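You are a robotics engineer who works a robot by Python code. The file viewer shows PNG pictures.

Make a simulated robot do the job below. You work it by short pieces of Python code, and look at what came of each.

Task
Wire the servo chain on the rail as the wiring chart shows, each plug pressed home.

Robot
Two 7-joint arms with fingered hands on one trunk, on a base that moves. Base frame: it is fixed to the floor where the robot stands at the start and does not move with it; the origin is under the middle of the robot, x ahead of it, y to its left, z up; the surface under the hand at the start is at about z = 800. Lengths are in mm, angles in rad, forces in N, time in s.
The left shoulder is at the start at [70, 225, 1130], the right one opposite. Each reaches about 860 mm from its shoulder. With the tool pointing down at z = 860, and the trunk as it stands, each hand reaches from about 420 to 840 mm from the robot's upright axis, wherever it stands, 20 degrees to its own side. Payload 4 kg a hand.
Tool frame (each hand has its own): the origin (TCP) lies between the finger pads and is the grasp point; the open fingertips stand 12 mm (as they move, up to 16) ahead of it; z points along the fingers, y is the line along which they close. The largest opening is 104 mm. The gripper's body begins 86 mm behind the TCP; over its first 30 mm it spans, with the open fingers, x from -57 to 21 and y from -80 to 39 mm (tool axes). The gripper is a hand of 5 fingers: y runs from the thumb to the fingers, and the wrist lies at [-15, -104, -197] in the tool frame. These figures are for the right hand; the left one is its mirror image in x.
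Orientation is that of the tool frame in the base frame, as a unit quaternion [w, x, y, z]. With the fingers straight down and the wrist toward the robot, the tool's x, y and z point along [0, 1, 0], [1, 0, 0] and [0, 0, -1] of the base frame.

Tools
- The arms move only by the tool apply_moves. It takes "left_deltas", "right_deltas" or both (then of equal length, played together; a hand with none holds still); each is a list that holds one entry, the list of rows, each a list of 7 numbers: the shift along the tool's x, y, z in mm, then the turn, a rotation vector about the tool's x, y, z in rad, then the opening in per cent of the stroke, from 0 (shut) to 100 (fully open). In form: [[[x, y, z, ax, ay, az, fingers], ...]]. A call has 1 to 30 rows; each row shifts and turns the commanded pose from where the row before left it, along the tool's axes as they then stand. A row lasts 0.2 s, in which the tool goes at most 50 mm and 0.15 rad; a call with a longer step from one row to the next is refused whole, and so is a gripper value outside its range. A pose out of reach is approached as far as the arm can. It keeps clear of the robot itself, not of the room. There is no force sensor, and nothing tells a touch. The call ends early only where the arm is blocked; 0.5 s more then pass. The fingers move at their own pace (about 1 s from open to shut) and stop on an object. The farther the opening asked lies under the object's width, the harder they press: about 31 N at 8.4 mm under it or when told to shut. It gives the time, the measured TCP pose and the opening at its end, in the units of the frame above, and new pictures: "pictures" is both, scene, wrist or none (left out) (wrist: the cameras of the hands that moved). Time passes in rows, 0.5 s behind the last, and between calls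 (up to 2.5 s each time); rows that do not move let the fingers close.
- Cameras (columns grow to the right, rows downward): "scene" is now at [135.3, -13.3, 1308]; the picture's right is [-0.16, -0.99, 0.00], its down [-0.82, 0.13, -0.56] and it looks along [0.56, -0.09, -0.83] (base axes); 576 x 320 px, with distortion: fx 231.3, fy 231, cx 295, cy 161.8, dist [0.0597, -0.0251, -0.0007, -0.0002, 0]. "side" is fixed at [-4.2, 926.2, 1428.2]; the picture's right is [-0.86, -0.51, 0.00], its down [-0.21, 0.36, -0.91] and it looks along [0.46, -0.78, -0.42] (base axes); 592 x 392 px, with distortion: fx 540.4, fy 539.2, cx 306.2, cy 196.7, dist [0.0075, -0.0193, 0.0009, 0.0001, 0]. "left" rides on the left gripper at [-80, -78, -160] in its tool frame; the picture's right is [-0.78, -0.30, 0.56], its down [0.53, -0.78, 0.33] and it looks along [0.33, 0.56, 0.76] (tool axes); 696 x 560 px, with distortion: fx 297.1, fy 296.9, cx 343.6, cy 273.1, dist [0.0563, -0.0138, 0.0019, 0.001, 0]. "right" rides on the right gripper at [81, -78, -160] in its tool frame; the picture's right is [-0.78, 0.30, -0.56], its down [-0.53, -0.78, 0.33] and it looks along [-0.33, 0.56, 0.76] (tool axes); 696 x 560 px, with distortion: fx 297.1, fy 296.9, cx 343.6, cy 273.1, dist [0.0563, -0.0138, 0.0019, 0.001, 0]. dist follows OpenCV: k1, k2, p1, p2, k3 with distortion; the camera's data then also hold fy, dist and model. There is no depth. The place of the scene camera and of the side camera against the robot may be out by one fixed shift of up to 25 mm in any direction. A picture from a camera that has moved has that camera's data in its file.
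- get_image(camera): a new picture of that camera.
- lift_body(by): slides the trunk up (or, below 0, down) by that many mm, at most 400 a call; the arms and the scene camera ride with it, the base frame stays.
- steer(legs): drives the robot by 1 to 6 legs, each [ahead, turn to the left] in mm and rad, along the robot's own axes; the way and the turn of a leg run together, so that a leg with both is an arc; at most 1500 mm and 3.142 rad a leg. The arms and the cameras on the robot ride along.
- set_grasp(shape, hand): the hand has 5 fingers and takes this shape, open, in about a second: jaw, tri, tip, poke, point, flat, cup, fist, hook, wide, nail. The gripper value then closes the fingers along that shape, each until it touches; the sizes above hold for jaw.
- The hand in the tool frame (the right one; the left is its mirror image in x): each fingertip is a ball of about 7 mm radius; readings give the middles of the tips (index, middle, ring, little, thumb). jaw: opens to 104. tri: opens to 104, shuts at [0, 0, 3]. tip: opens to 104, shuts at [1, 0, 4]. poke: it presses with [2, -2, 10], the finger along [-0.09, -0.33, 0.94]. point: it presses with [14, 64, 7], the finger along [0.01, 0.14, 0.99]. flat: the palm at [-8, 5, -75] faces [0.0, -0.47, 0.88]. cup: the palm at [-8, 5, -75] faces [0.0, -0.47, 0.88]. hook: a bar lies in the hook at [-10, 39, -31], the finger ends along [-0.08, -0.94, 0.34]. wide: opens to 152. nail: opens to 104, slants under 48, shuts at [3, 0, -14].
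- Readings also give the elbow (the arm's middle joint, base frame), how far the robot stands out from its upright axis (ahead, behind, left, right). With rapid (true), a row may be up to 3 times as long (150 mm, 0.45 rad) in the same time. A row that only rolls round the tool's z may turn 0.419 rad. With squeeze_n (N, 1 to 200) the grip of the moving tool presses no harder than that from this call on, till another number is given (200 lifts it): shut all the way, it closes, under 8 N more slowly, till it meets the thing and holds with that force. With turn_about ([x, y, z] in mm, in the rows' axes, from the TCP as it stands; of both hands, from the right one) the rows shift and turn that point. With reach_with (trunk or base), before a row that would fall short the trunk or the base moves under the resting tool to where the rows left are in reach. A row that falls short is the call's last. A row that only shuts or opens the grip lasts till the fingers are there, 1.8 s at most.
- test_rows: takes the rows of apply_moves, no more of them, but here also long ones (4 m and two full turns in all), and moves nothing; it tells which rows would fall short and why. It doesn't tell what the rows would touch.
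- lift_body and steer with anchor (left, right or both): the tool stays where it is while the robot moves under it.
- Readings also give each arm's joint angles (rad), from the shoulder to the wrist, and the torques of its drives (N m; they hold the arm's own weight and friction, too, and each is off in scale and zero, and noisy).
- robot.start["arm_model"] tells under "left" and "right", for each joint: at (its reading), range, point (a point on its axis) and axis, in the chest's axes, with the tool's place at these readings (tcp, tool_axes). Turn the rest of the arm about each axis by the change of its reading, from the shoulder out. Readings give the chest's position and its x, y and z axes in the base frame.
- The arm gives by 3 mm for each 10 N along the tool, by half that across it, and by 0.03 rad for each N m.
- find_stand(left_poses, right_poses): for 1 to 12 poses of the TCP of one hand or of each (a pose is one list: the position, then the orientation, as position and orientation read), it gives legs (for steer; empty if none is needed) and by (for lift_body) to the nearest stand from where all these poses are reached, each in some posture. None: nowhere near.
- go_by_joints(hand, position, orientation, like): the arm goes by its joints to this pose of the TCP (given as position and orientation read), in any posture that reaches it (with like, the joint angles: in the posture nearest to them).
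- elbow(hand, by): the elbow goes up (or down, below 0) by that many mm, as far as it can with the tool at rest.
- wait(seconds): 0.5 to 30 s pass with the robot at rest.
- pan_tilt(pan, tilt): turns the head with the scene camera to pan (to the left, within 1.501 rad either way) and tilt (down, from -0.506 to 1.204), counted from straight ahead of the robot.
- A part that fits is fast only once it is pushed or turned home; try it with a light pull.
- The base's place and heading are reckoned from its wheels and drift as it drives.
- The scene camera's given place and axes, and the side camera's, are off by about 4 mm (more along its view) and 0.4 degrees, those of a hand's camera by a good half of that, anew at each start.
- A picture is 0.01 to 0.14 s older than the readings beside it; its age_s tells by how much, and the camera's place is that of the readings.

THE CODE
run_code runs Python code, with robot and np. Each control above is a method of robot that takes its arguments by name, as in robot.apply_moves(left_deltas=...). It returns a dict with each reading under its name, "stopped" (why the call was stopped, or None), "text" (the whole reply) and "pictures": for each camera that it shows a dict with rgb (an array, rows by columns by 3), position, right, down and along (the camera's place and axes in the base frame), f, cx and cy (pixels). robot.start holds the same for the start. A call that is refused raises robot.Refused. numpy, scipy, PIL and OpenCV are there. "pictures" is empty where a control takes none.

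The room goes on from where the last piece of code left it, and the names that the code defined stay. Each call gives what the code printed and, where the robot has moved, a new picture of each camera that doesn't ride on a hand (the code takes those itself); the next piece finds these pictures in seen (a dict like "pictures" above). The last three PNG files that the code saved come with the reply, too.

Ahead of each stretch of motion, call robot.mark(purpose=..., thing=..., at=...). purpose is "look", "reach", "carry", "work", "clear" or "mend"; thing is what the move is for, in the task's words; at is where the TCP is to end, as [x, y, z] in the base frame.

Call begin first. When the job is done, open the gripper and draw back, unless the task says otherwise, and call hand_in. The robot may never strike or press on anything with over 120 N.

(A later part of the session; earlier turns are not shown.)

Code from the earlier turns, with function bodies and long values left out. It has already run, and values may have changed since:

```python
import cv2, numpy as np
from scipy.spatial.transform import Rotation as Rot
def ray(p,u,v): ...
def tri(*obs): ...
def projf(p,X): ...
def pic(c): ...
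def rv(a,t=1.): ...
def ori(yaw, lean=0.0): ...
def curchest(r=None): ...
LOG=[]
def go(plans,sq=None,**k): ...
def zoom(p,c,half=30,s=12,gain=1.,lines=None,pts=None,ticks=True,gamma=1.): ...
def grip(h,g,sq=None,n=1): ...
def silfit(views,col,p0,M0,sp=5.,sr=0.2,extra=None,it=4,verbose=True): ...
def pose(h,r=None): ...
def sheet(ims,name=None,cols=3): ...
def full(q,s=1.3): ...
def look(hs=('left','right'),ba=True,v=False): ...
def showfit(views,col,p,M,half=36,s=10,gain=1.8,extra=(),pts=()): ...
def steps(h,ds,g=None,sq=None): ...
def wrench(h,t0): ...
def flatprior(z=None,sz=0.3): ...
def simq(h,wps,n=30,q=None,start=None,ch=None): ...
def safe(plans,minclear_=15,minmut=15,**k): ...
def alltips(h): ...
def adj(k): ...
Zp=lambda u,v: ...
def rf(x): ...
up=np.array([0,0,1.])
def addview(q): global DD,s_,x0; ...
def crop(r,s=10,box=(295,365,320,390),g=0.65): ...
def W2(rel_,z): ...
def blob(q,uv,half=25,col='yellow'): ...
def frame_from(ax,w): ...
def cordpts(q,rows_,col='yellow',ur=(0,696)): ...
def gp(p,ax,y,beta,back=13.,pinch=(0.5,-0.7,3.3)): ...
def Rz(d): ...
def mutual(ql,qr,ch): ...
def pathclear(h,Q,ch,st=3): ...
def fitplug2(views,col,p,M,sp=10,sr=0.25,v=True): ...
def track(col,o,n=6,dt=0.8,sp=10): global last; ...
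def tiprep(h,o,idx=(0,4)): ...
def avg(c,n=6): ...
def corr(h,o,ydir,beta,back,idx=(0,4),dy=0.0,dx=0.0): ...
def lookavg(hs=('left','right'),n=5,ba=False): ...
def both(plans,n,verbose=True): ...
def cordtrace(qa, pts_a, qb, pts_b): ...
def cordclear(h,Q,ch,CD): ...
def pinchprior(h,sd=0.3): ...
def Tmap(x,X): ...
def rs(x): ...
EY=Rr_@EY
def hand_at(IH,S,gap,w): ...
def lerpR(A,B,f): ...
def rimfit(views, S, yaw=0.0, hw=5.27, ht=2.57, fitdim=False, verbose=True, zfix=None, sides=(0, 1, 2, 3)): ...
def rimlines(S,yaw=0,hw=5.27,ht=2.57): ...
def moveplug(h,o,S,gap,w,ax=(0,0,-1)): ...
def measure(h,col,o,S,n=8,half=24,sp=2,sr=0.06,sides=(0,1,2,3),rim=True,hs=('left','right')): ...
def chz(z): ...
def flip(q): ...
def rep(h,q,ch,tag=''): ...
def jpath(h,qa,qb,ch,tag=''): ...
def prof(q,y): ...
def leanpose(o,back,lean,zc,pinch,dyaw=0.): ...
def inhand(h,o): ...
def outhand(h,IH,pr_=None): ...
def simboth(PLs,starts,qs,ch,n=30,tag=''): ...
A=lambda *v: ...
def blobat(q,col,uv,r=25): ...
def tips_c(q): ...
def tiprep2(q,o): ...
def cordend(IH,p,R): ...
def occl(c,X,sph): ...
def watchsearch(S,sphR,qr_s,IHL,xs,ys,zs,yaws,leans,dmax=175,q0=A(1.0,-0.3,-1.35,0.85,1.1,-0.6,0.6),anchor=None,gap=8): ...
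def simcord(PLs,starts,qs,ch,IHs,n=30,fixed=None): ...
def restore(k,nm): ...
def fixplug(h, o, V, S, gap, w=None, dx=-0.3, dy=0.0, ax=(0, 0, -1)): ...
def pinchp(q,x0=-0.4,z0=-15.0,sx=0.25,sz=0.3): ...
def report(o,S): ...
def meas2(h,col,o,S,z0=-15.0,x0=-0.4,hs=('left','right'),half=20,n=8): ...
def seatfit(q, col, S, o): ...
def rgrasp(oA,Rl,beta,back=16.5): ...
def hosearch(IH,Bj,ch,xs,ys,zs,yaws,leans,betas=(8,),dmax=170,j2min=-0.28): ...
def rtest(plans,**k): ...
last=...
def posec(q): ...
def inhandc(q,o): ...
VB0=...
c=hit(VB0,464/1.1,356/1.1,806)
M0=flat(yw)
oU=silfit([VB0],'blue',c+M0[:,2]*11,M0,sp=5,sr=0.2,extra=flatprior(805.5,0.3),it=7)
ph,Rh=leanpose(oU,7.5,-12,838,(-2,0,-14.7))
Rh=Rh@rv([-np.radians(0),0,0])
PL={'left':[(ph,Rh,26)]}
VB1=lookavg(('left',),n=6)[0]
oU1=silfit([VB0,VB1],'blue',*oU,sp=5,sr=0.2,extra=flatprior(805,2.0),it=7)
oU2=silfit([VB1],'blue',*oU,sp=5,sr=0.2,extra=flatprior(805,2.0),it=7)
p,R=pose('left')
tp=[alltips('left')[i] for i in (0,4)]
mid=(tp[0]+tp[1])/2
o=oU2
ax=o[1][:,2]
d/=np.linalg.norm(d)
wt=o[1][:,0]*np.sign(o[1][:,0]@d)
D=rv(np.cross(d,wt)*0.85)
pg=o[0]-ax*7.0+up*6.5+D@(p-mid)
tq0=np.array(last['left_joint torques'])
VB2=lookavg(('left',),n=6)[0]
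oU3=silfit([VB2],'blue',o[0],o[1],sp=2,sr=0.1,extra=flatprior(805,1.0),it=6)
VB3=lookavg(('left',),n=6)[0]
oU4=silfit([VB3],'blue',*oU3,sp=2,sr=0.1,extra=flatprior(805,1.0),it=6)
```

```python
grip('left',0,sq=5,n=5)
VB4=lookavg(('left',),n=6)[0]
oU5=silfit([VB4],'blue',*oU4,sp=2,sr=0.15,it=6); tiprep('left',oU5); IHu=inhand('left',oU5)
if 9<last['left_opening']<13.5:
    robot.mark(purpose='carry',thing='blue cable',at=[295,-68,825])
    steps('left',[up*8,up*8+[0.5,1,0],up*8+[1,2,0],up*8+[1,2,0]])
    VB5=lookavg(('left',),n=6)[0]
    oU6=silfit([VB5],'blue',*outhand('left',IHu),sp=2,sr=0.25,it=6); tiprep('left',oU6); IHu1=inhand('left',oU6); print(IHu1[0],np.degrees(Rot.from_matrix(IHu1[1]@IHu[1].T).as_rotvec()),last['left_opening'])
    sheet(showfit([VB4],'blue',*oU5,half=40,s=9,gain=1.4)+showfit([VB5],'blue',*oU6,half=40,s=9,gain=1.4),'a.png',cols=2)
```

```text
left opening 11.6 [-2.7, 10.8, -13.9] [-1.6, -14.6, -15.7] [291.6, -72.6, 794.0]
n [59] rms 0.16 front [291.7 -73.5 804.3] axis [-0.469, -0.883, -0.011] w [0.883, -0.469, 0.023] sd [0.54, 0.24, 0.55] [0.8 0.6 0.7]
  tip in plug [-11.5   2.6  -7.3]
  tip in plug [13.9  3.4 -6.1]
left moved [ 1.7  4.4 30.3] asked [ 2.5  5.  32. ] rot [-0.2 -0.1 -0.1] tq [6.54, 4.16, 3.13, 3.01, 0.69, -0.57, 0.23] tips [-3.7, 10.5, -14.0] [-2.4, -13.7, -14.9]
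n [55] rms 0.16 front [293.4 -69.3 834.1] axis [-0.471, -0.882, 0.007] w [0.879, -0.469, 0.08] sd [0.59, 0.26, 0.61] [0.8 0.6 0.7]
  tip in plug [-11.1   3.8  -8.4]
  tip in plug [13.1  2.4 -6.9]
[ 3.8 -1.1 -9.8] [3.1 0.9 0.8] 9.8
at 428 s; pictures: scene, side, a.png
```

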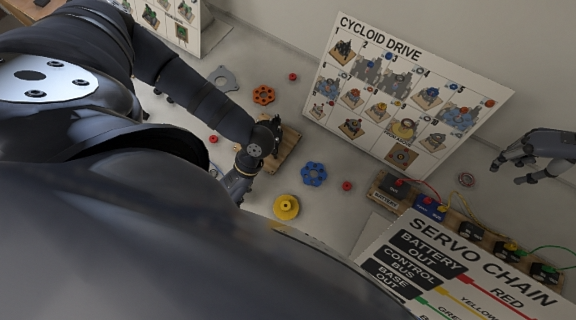

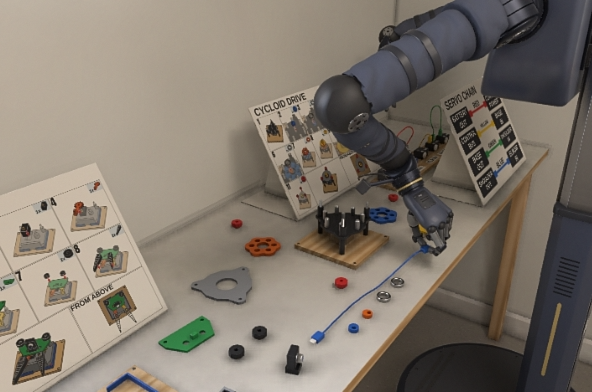

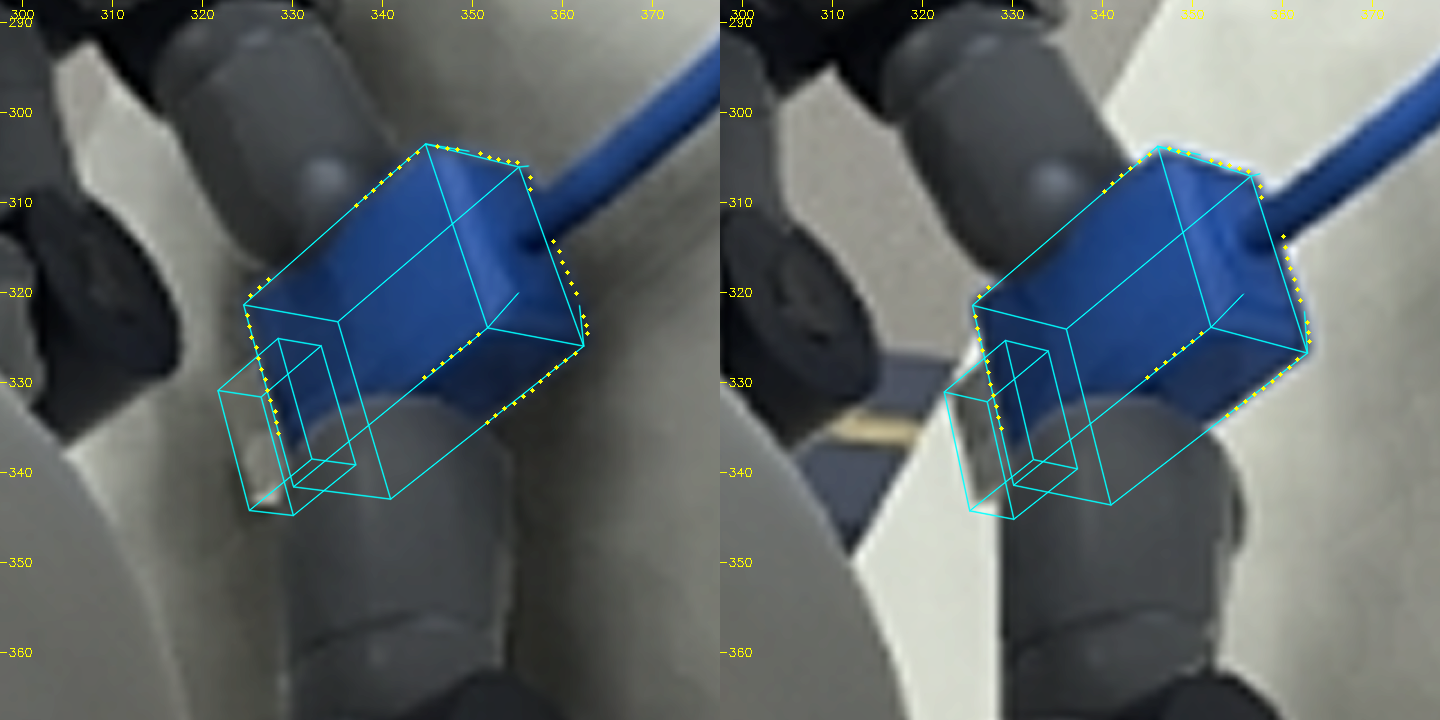

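```python
robot.mark(purpose='carry',thing='blue cable',at=[385,25,1195])
last=robot.lift_body(by=118); LOG.append(last); print(last['stopped'],last['chest position'],last['left_opening'],last['left_position'])
ch0=curchest()
PL={'left':[(A(328,-15,1050),ori(-197,-8),0),(A(356,30,1135),ori(-188,-3),0),(A(385,25,1195),ori(-178,-4),0)]}
e,mg,Q,L=simq('left',PL['left'],n=25); print('mg %.2f j2max %.2f'%(mg,Q[:,1].max()),np.round(Q[::6],2).tolist())
if last['left_opening']>6:
    ok=safe(PL,speed=0.45)
    VB6=lookavg(('left',),n=1)[0]
    oU7=silfit([VB6],'blue',*outhand('left',IHu1),sp=2,sr=0.25,it=6); tiprep('left',oU7); IHu2=inhand('left',oU7); print(IHu2[0],np.degrees(Rot.from_matrix(IHu2[1]@IHu[1].T).as_rotvec()),last['left_opening'])
    sheet(showfit([VB6],'blue',*oU7,half=40,s=9,gain=1.4)+[full(VB6,1.2)],'b.png',cols=2)
```

```text
None [135.3, -306.6, 1435.3] 9.8 [293.9, -66.3, 941.5]
mg 0.11 j2max 1.59 [[0.92, 0.99, -2.03, 2.12, 1.32, -1.28, -2.4], [1.05, 1.2, -1.99, 2.28, 1.39, -1.39, -2.41], [1.2, 1.4, -1.92, 2.38, 1.51, -1.54, -2.44], [1.34, 1.56, -1.8, 2.41, 1.68, -1.72, -2.44], [1.49, 1.59, -1.65, 2.34, 1.97, -1.85, -2.31]]
rows 18 ikerr 0.0002 mutual 314
  left clear (114, 'drive', 0) low 931 q [1.49, 1.59, -1.66, 2.34, 1.97, -1.85, -2.31] elbow [ 272.8  238.1 1432.4]
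left err [ 0.8  0.4 -0.9] [-0.03, -0.05, 0.05]
left [385.8, 24.8, 1194.4] open 9.8 q [1.412, 1.58, -1.581, 2.335, 1.97, -1.848, -2.311] elb [273.9, 238.4, 1431.1]
n [48] rms 0.18 front [ 386.8   22.7 1205.4] axis [-0.07, -0.996, -0.058] w [0.997, -0.073, 0.034] sd [0.41, 0.41, 0.69] [1.2 1.7 0.6]
  tip in plug [-11.9   2.3  -7.3]
  tip in plug [12.4  2.5 -6.7]
[  3.6  -1.2 -11.1] [-1.3  5.2  2.1] 9.8
at 434 s; pictures: scene, side, b.png
```

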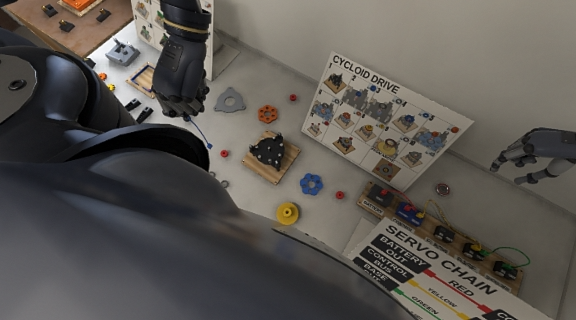

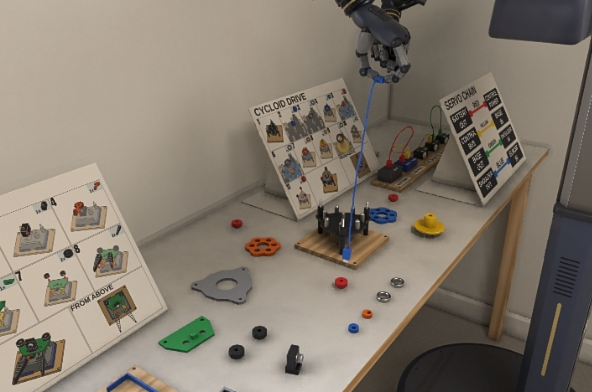

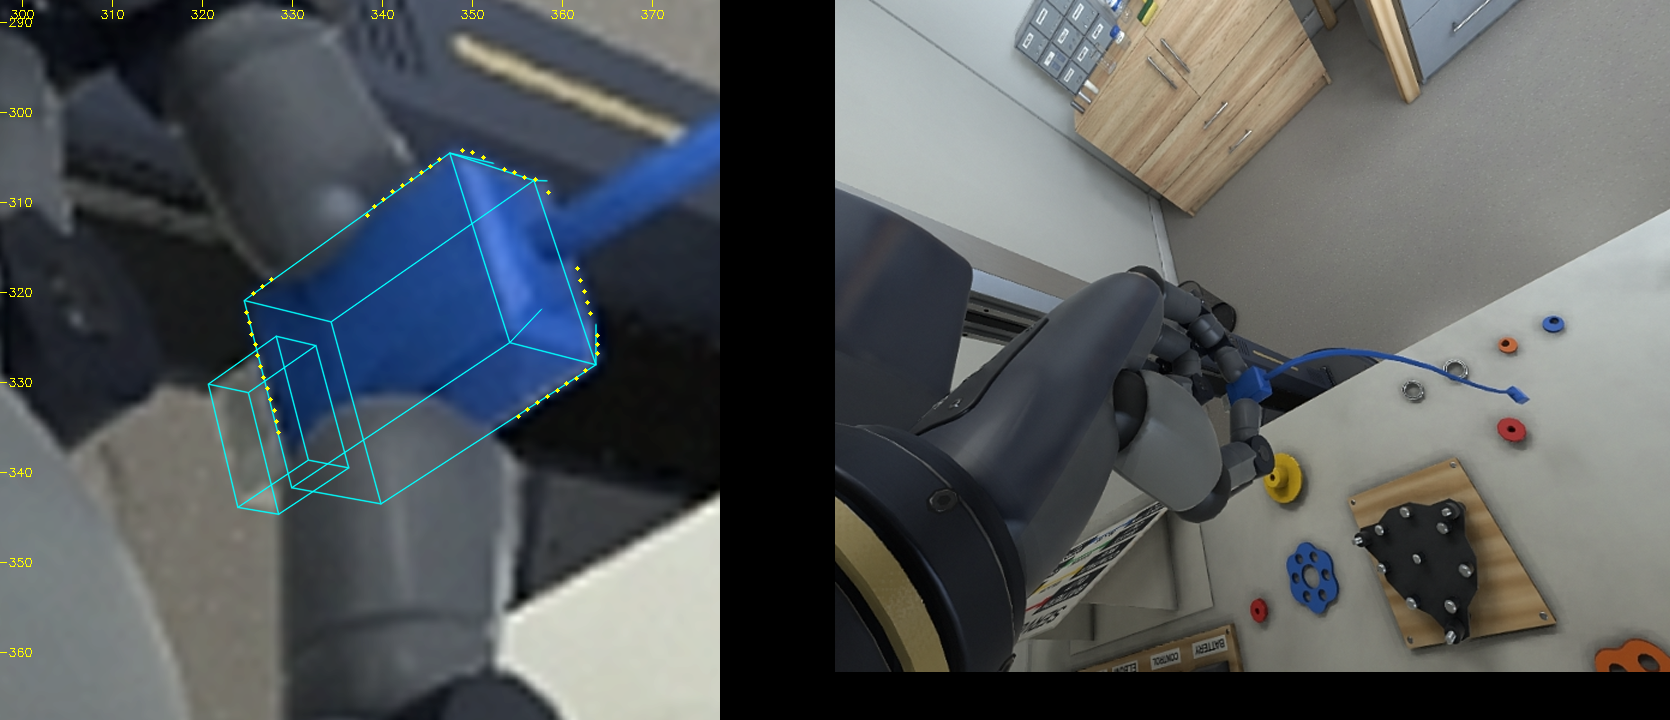

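```python
VB6=look(('left',),ba=False)[0]; D_=pic('side')
ua=blobat(VB6,'blue',((1519-835)/1.2,396/1.2),r=14); ub=blobat(D_,'blue',(346,255),r=14)
c,e=tri((VB6,*ua),(D_,*ub)); print(c,e,c-pose('left')[0])
drop=pose('left')[0][2]-c[2]+11
L1=A(612,-450,1005+drop); Bexp=A(548,-443,1005); pg,Rg=gp(Bexp,[0,0,-1],EY,-18,back=15)
P7={'left':[(A(440,-15,1265),ori(-162,-6),0),(A(565,-200,L1[2]-10),ori(-125,-8),0),(L1,ori(-90,-8),0)],
    'right':[(A(612,-595,1085),ori(90,-15),36),(A(615,-560,1060),ori(90,-17),36),(pg+A(58,-38,0),Rg,36)]}
st={h:pose(h) for h in ('left','right')}; qs={h:np.array(last[h+'_joint angles']) for h in st}
s,q=simboth(P7,st,qs,ch0,tag='carry'); print(drop,rtest(P7))
```

```text
[372.2 130.5 913.3] [11.9 11.9] [ -13.6  105.1 -280.8]
-- carry n 30 mutual 98 29 end 98 dist max/end 671 276
   left err 0.0 mg 0.12 168 wallB [1.77, 0.3, -1.64, 1.65, 1.79, -0.89, -0.27] j2max 1.58 min|j6| 0.89
   right err 0.0 mg 0.72 45 cyc [1.29, 0.59, -1.85, 1.24, -0.85, 1.02, 1.95] j2max 0.85 min|j6| 1.02
291.78477614818246 every row is in reach
at 438 s; pictures: scene, side
```

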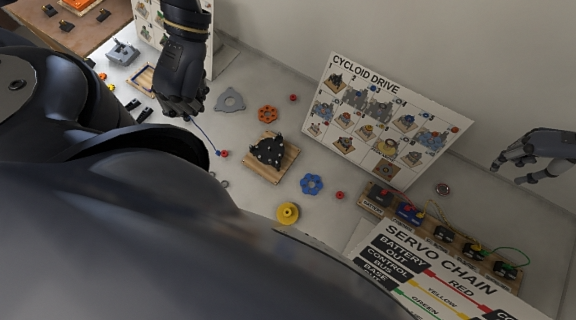

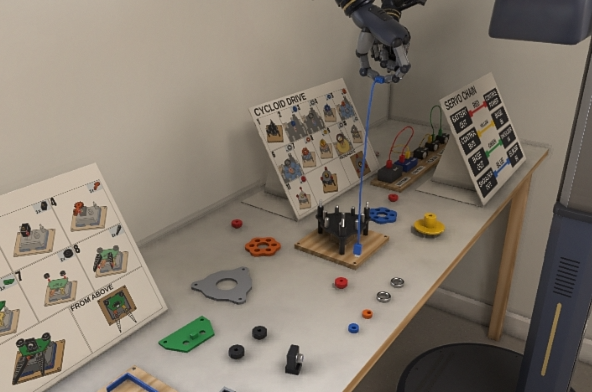

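```python
VB6=look(('left',),ba=False)[0]; D_=pic('side')
ub=blobat(D_,'blue',(357,248),r=14); o_,d_=ray(D_,*ub); c=o_+d_*(85-o_[1])/d_[1]
ua=blobat(VB6,'blue',projf(VB6,c)[0],r=25); c,e=tri((VB6,*ua),(D_,*ub)); print(c,e,c-pose('left')[0])
drop=float(np.clip(pose('left')[0][2]-c[2]+11,300,335)); print(drop)
L1=A(612,-450,1005+drop)
P7['left']=[(A(440,-15,1275),ori(-162,-6),0),(A(565,-200,L1[2]-5),ori(-125,-8),0),(L1,ori(-90,-8),0)]
robot.mark(purpose='carry',thing='blue cable',at=[float(v) for v in L1])
ok=safe(P7,speed=0.5)
V=look(ba=True)
oU8=silfit([V[0]],'blue',*outhand('left',IHu2),sp=2,sr=0.25,it=6); tiprep('left',oU8); IHu3=inhand('left',oU8); print(IHu3[0],np.degrees(Rot.from_matrix(IHu3[1]@IHu[1].T).as_rotvec()),last['left_opening'])
sheet([full(V[0],1.2),full(V[1],1.2)],'a.png',cols=2)
```

```text
[383.7  89.3 891.7] [7.1 7.1] [  -2.1   63.8 -302.3]
313.32526526921686
rows 33 ikerr 0.0002 mutual 113
  left clear (168, 'wallB', 33) low 1183 q [1.81, 0.3, -1.63, 1.64, 1.84, -0.91, -0.29] elbow [ 544.4  -40.8 1511.6]
  right clear (46, 'cyc', 26) low 1012 q [1.29, 0.59, -1.85, 1.24, -0.85, 1.02, 1.95] elbow [ 437.6 -730.8 1351.2]
left err [-0.7 -0.7  0.2] [-0.09, 0.2, -0.43]
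right err [ 0.5  0.6 -0.8] [-0.06, -0.04, -0.17]
left [613.4, -451.5, 1317.8] open 9.8 q [1.847, 0.295, -1.676, 1.634, 1.887, -0.874, -0.311] elb [541.7, -40.7, 1525.4]
right [608.3, -479.8, 1023.0] open 37.9 q [1.29, 0.588, -1.852, 1.237, -0.848, 1.012, 1.946] elb [440.4, -725.4, 1352.7]
n [46] rms 0.16 front [ 614.8 -450.2 1329.1] axis [0.994, -0.098, 0.052] w [0.095, 0.993, 0.07] sd [0.42, 0.41, 0.63] [1.2 1.1 0.8]
  tip in plug [-11.    4.   -8.7]
  tip in plug [13.2  3.3 -7.7]
[  4.8  -0.7 -10. ] [1.1 7.7 1.6] 9.8
at 446 s; pictures: scene, side, a.png
```

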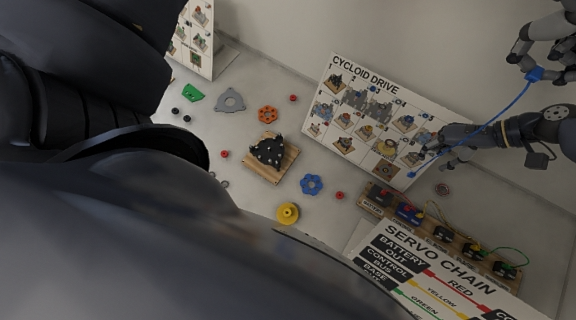

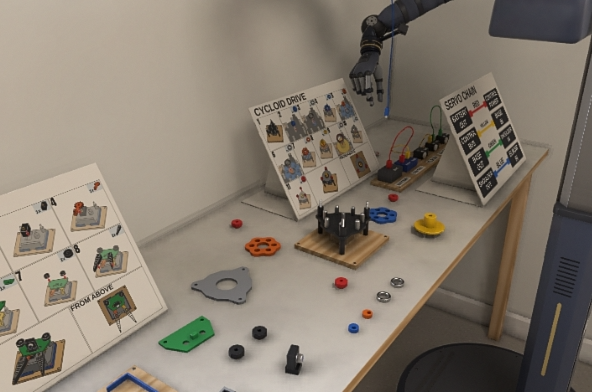

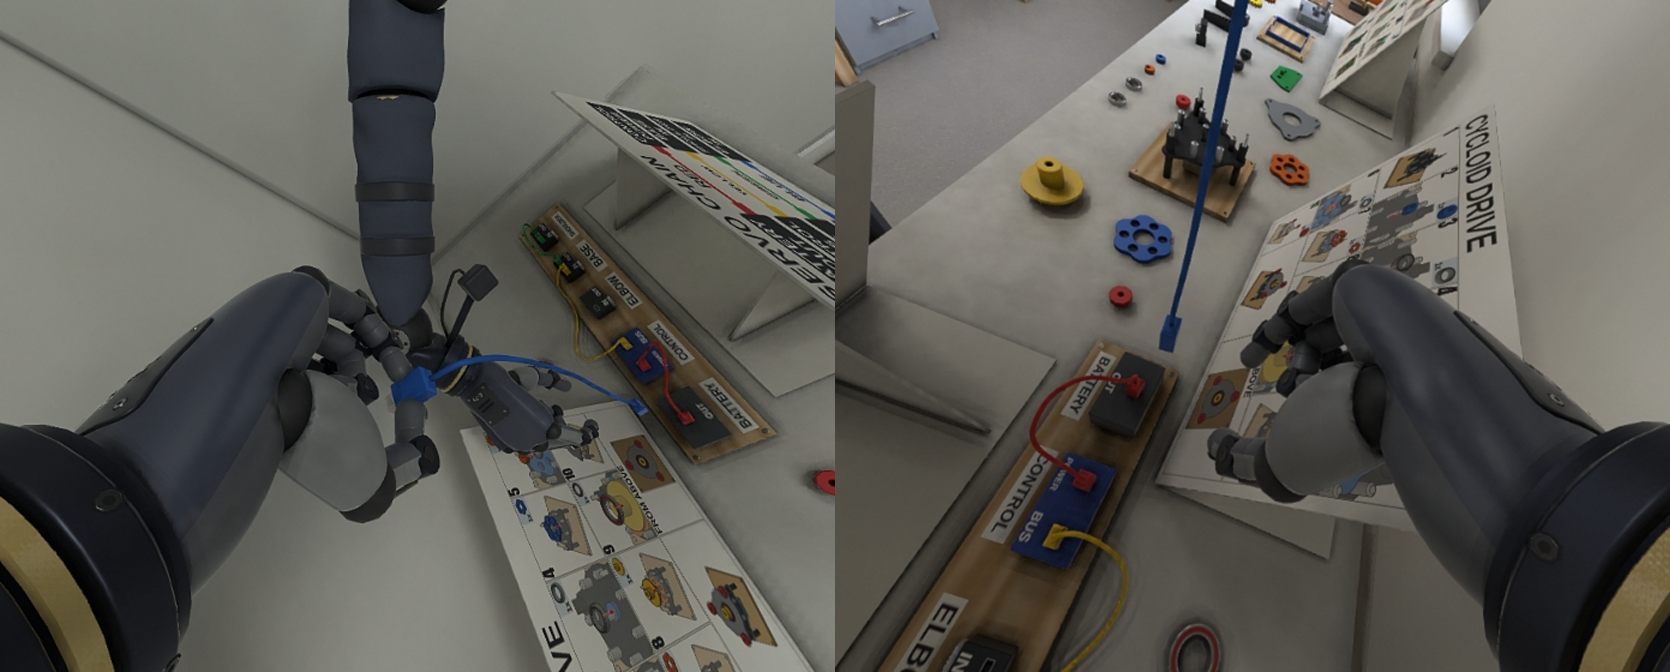

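```python
V=look(ba=True)
ua=blobat(V[0],'blue',(638/1.2,407/1.2),r=14); ub=blobat(V[1],'blue',((1170-835)/1.2,333/1.2),r=30)
c,e=tri((V[0],*ua),(V[1],*ub)); print(c,e)
oW=fitplug2(V,'blue',c-up*11,frame_from([0,0,-1],EY))
out,V=track('blue',oW,n=2,dt=0.6)
oW=out[-1]; print(oW[1].round(3).tolist())
sheet(showfit(V,'blue',*oW,half=24,s=14,gain=1.7)+[zoom(q,oW[0]+up*8,half=24,s=14,gain=1.9) for q in V],'a.png',cols=2)
```

```text
[ 559.8 -450.4 1005.4] [0.4 0.4]
n [27, 60] rms 0.22 front [ 560.2 -449.7  993.6] axis [0.031, 0.023, -0.999] w [-0.048, 0.999, 0.022] sd [0.04, 0.14, 0.27] [0.6 0.3 0.4]
446.7 [ 558.5 -448.9  993.7] [-0.  0. -1.] [-0.1  1.   0. ]
447.3 [ 559.4 -448.6  993.5] [ 0.  0. -1.] [-0.1  1.   0. ]
[[-0.071, 0.997, 0.036], [0.997, 0.071, 0.027], [0.024, 0.038, -0.999]]
at 447 s; pictures: scene, side, a.png
```

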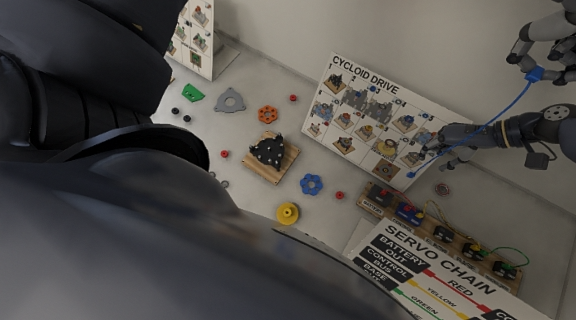

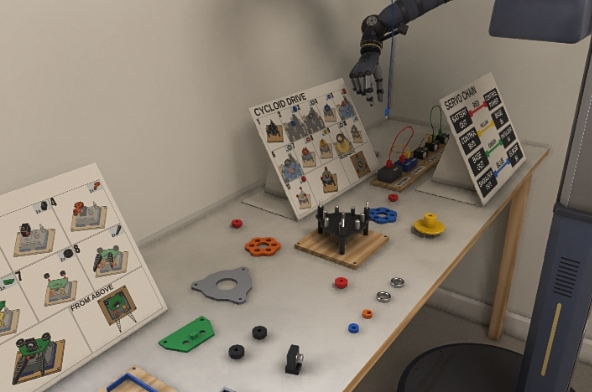

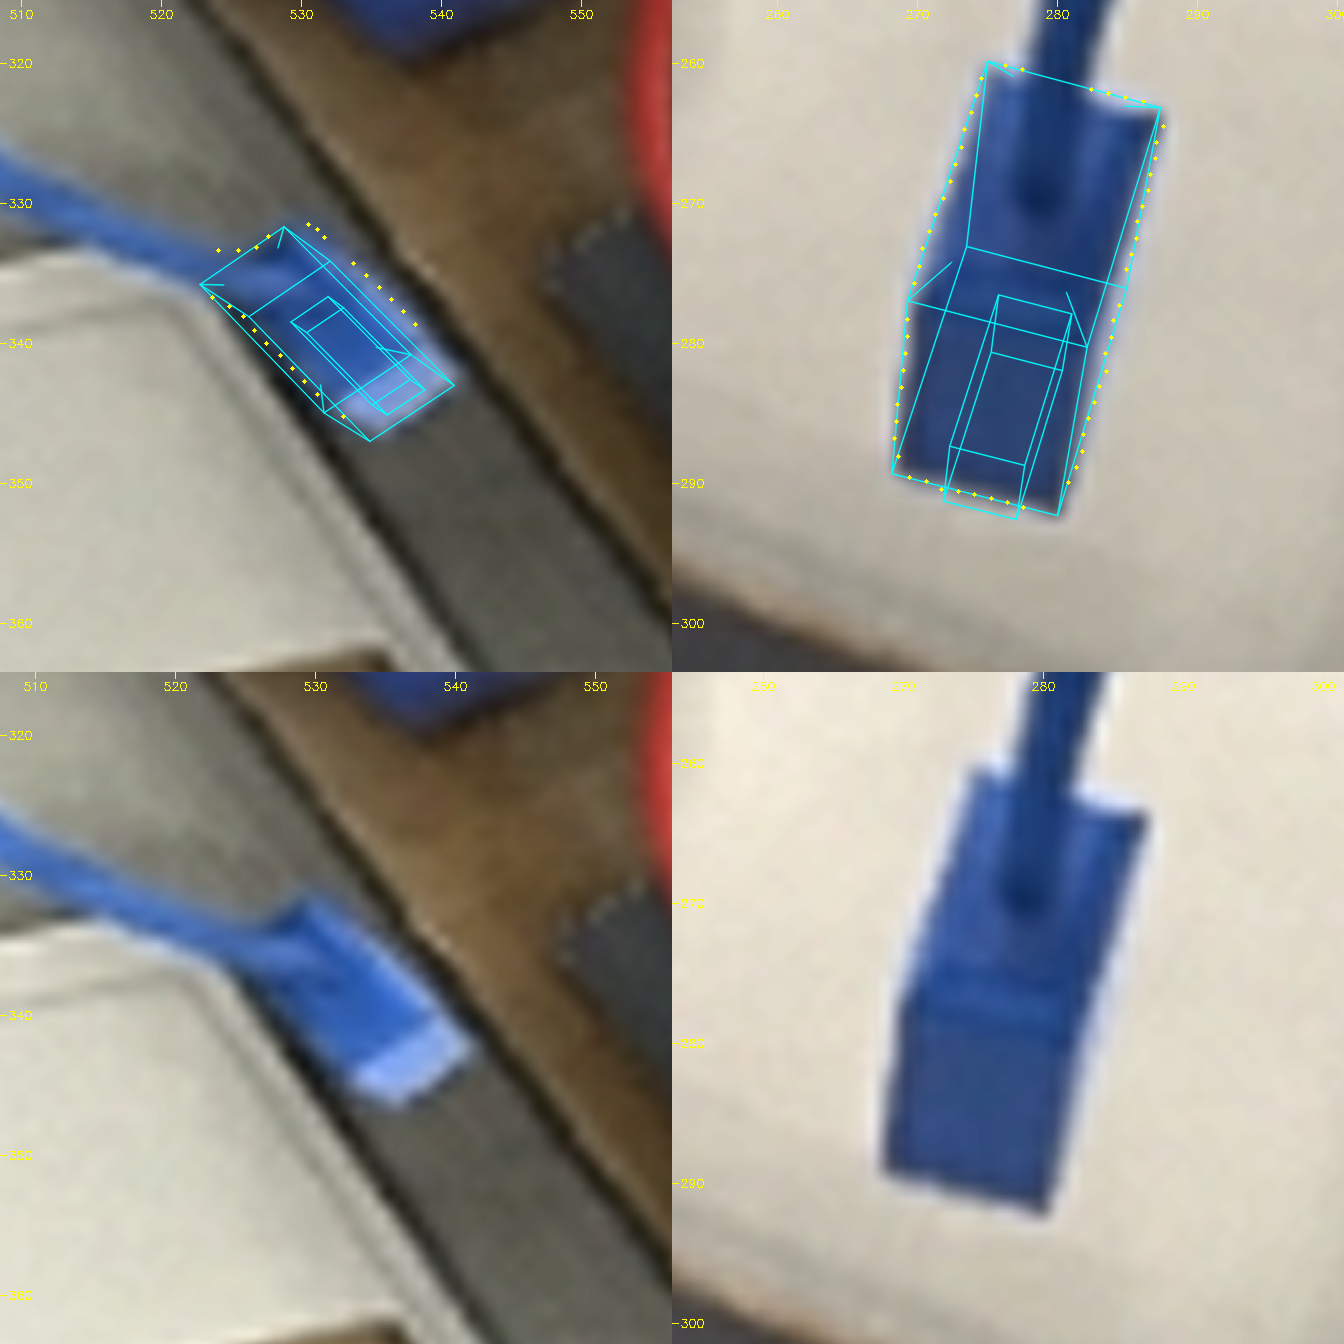

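```python
V=lookavg(n=4,ba=True); oW=silfit(V,'blue',*oW,sp=2,sr=0.1,it=6)
wB=oW[1][:,0]*np.sign(oW[1][:,0]@EY); pc_=posec(V[1])[0]-pose('right')[0]; print(pc_)
pg,Rg=corr('right',oW,wB,-18,15.0); pg=pg-pc_-wB*0.8
x0=np.cross(wB,oW[1][:,2])
PL={'right':[(pg-x0*32,Rg,32),(pg,Rg,30)]}
robot.mark(purpose='reach',thing='blue cable, hanging plug',at=[float(v) for v in pg])
ok=safe(PL,speed=0.3)
last=robot.wait(seconds=0.5)
V=lookavg(n=4,ba=True); oW2=silfit(V,'blue',*oW,sp=3,sr=0.15,it=7); tiprep2(V[1],oW2)
o1=silfit([V[1]],'blue',*oW2,sp=3,sr=0.15,it=7); tiprep2(V[1],o1)
sheet(showfit(V,'blue',*oW2,half=30,s=12,gain=1.7)+[zoom(q,oW2[0],half=30,s=12,gain=1.9) for q in V],'a.png',cols=2)
```

```text
n [25, 57] rms 0.21 front [ 559.3 -449.   993.5] axis [0.031, 0.028, -0.999] w [-0.074, 0.997, 0.026] sd [0.04, 0.15, 0.3] [0.6 0.3 0.4]
[-0.1 -0.2 -0.1]
rows 9 ikerr 0.0002 mutual 99
  right clear (45, 'cyc', 0) low 1000 q [1.27, 0.59, -1.88, 1.4, -0.91, 0.95, 1.91] elbow [ 434.8 -731.5 1347.9]
right err [1.  0.9 0.3] [-0.12, 0.14, -0.05]
right [561.4, -448.5, 1012.5] open 31.5 q [1.271, 0.593, -1.878, 1.396, -0.915, 0.96, 1.916] elb [437.0, -729.3, 1349.8]
n [25, 30] rms 0.19 front [ 557.6 -448.   993.7] axis [-0.017, 0.035, -0.999] w [-0.048, 0.998, 0.036] sd [0.08, 0.2, 0.31] [1.6 0.5 0.6]
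  tips(corr) in plug [ 20.7   0.6 -13.9] [-24.9   2.3 -15.1]
n [35] rms 0.15 front [ 558.1 -449.4  995.1] axis [0.024, -0.01, -1.0] w [-0.049, 0.999, -0.011] sd [0.28, 1.21, 2.12] [3.3 0.6 0.6]
  tips(corr) in plug [ 21.5   0.7 -13.4] [-24.1   2.4 -12.4]
at 450 s; pictures: scene, side, a.png
```

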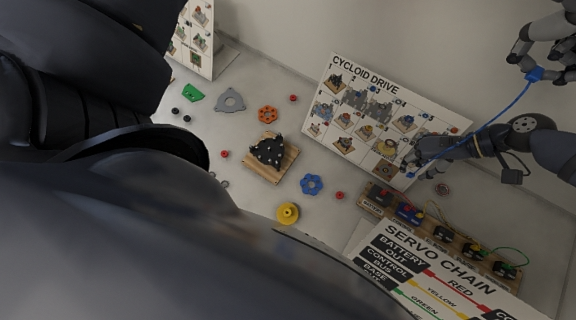

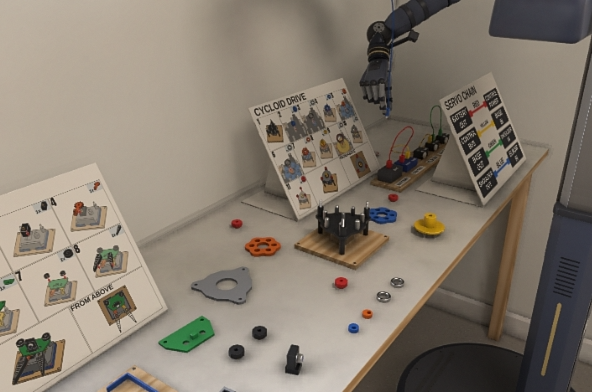

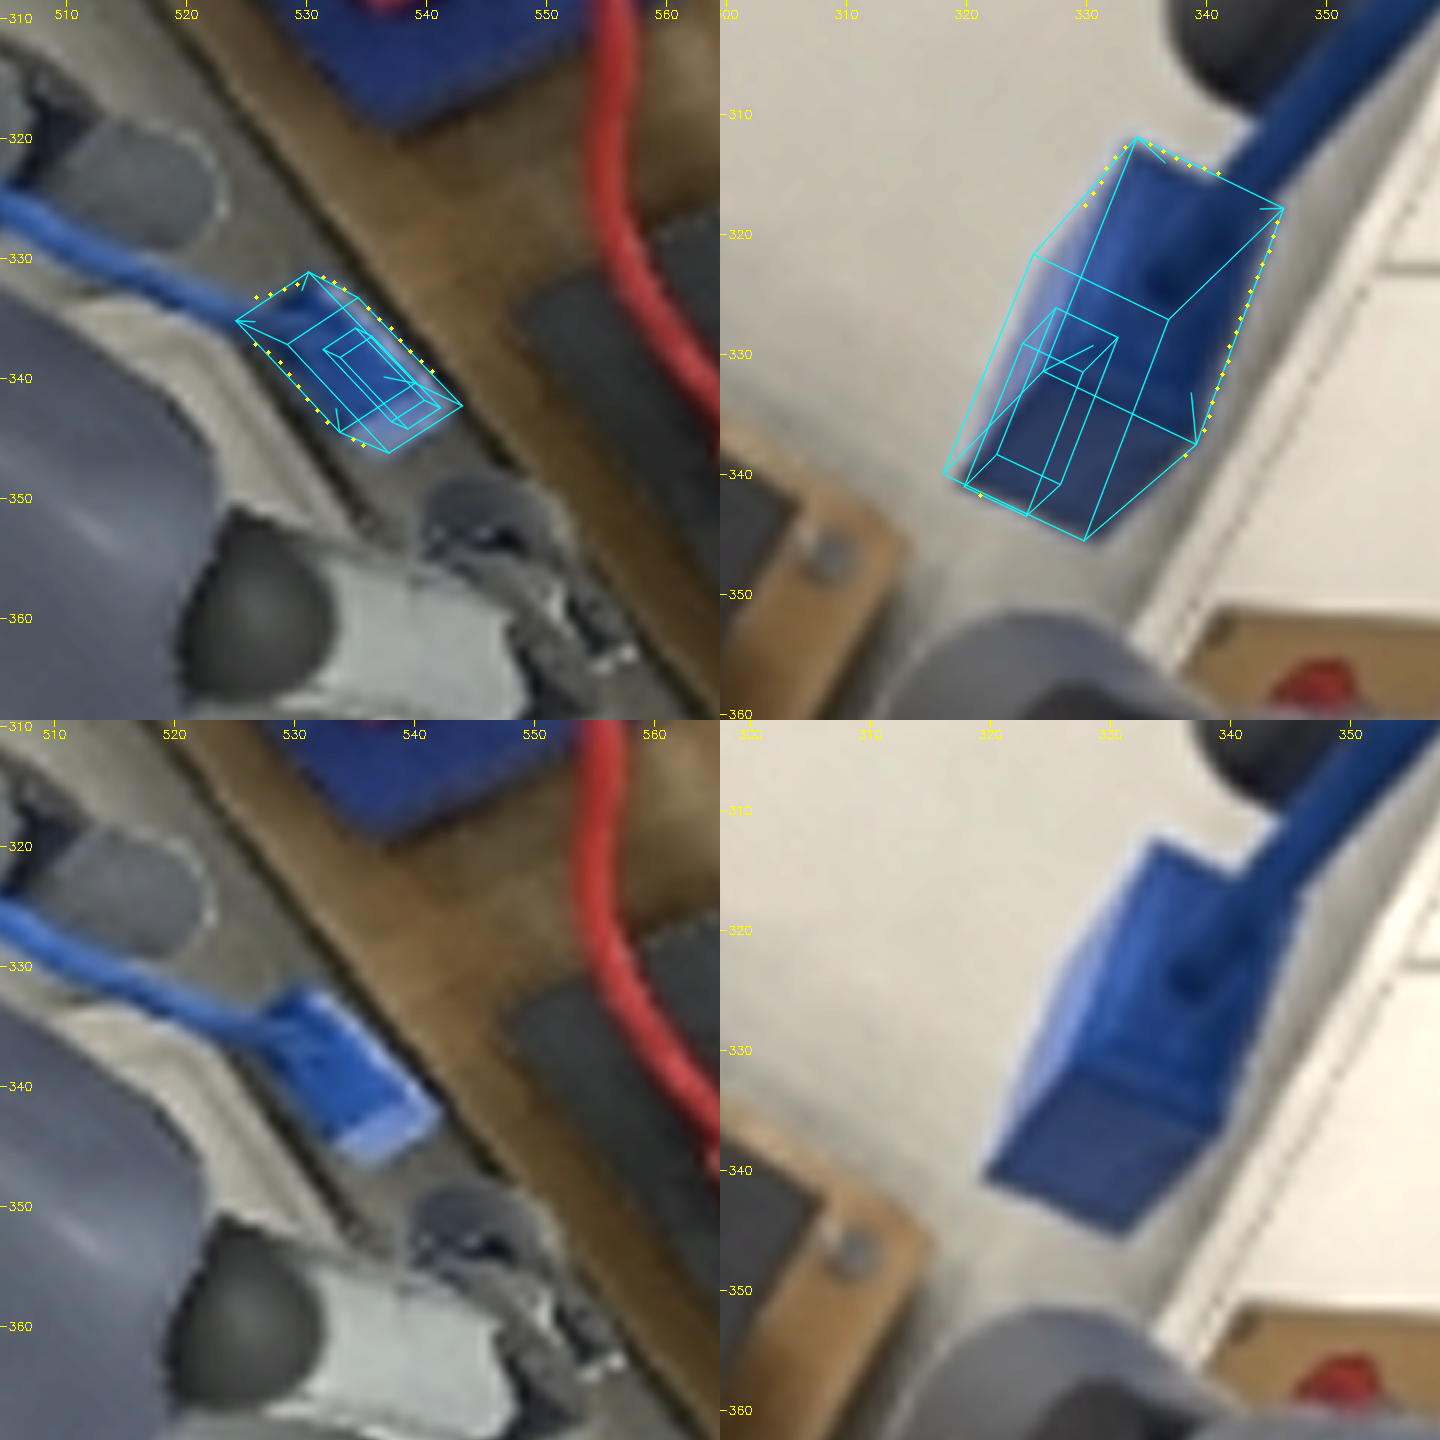

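```python
p,R=pose('right'); tp=[alltips('right')[i] for i in (0,4)]; mid=(tp[0]+tp[1])/2
D=Rz(-1.5)@rv(R[:,1]*np.radians(2.0)); print((D@R)[:,2],R[:,2])
d=oW2[1]@A(2.2,-0.9,-0.5)
go({'right':[(mid+d+D@(p-mid),D@R,28)]},speed=0.3)
last=robot.wait(seconds=0.5)
V=lookavg(n=4,ba=True); oW3=silfit(V,'blue',*oW2,sp=3,sr=0.15,it=7); tiprep2(V[1],oW3)
sheet(showfit(V,'blue',*oW3,half=30,s=12,gain=1.7),'a.png',cols=2)
```

```text
[-0.3  0.  -0.9] [-0.3  0.  -1. ]
right err [-0.6 -1.6 -1.4] [0.25, -0.12, -0.04]
right [560.3, -446.5, 1013.0] open 30.7 q [1.264, 0.586, -1.874, 1.379, -0.892, 0.972, 1.934] elb [435.9, -729.5, 1343.8]
n [25, 32] rms 0.2 front [ 557.6 -449.3  993.8] axis [-0.013, -0.037, -0.999] w [-0.057, 0.998, -0.036] sd [0.08, 0.31, 0.35] [2.2 0.5 0.6]
  tips(corr) in plug [ 23.6  -0.3 -16.2] [-21.5   0.6 -13.5]
at 451 s; pictures: scene, side, a.png
```

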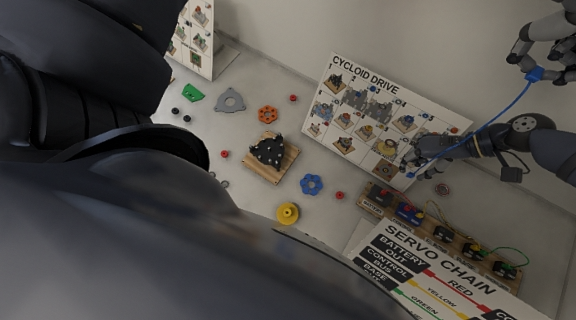

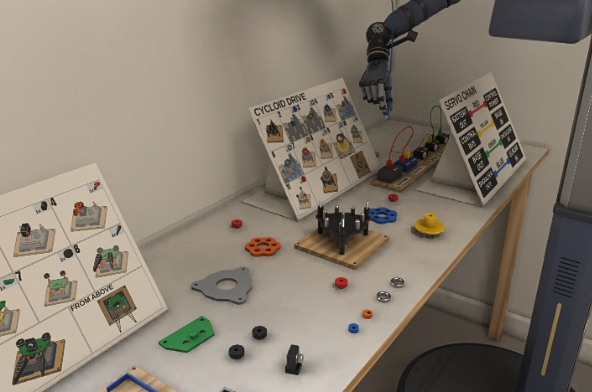

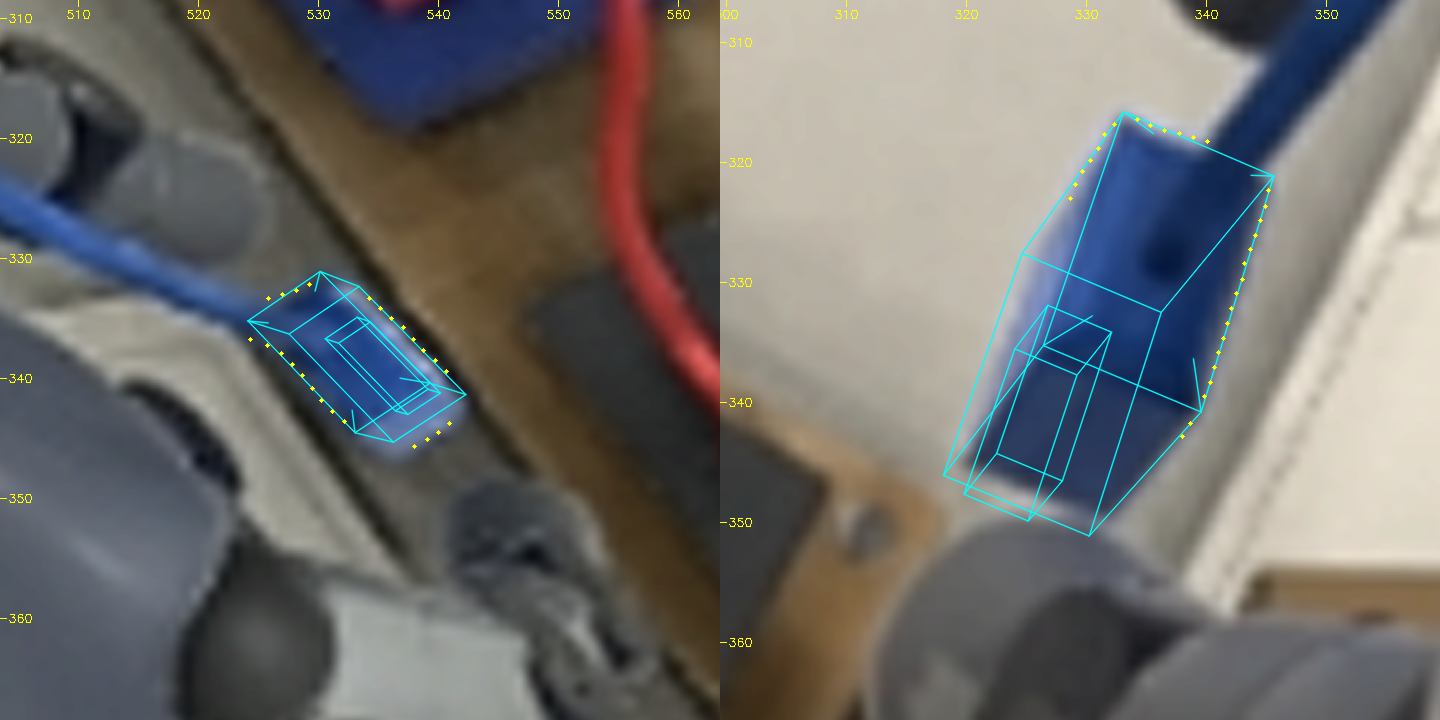

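```python
grip('right',0,sq=7,n=4)
if last['right_opening']>14: last=robot.wait(seconds=0.5); print(last['right_opening'])
oW3=(A(557.9,-448.6,993.7),frame_from([0,0.03,-1],oW2[1][:,0]))
V=lookavg(n=6,ba=True); oW4=silfit(V,'blue',*oW3,sp=2,sr=0.08,it=7,extra=pinchp(V[1],sz=0.6)); tiprep2(V[1],oW4)
IHw=inhandc(V[1],oW4); print(IHw[0],IHw[1].round(2).tolist(),last['left_opening'])
sheet(showfit(V,'blue',*oW4,half=24,s=14,gain=1.7)+[zoom(q,oW4[0],half=24,s=14,gain=1.9) for q in V],'a.png',cols=2)
```

```text
right opening 11.4 [0.8, 13.2, 3.6] [-0.1, -10.5, 3.2] [560.3, -446.6, 1013.1]
n [21, 23] rms 0.23 front [ 557.1 -446.8  993.5] axis [-0.022, -0.072, -0.997] w [-0.051, 0.996, -0.071] sd [0.08, 0.28, 0.24] [2.6 0.5 0.7]
  tips(corr) in plug [ 11.5   0.3 -16.4] [-12.1   1.2 -14.1]
[-3.3  0.1 18.2] [[-0.03, -0.96, -0.29], [1.0, 0.0, -0.1], [0.1, -0.29, 0.95]] 9.8
at 454 s; pictures: scene, side, a.png
```

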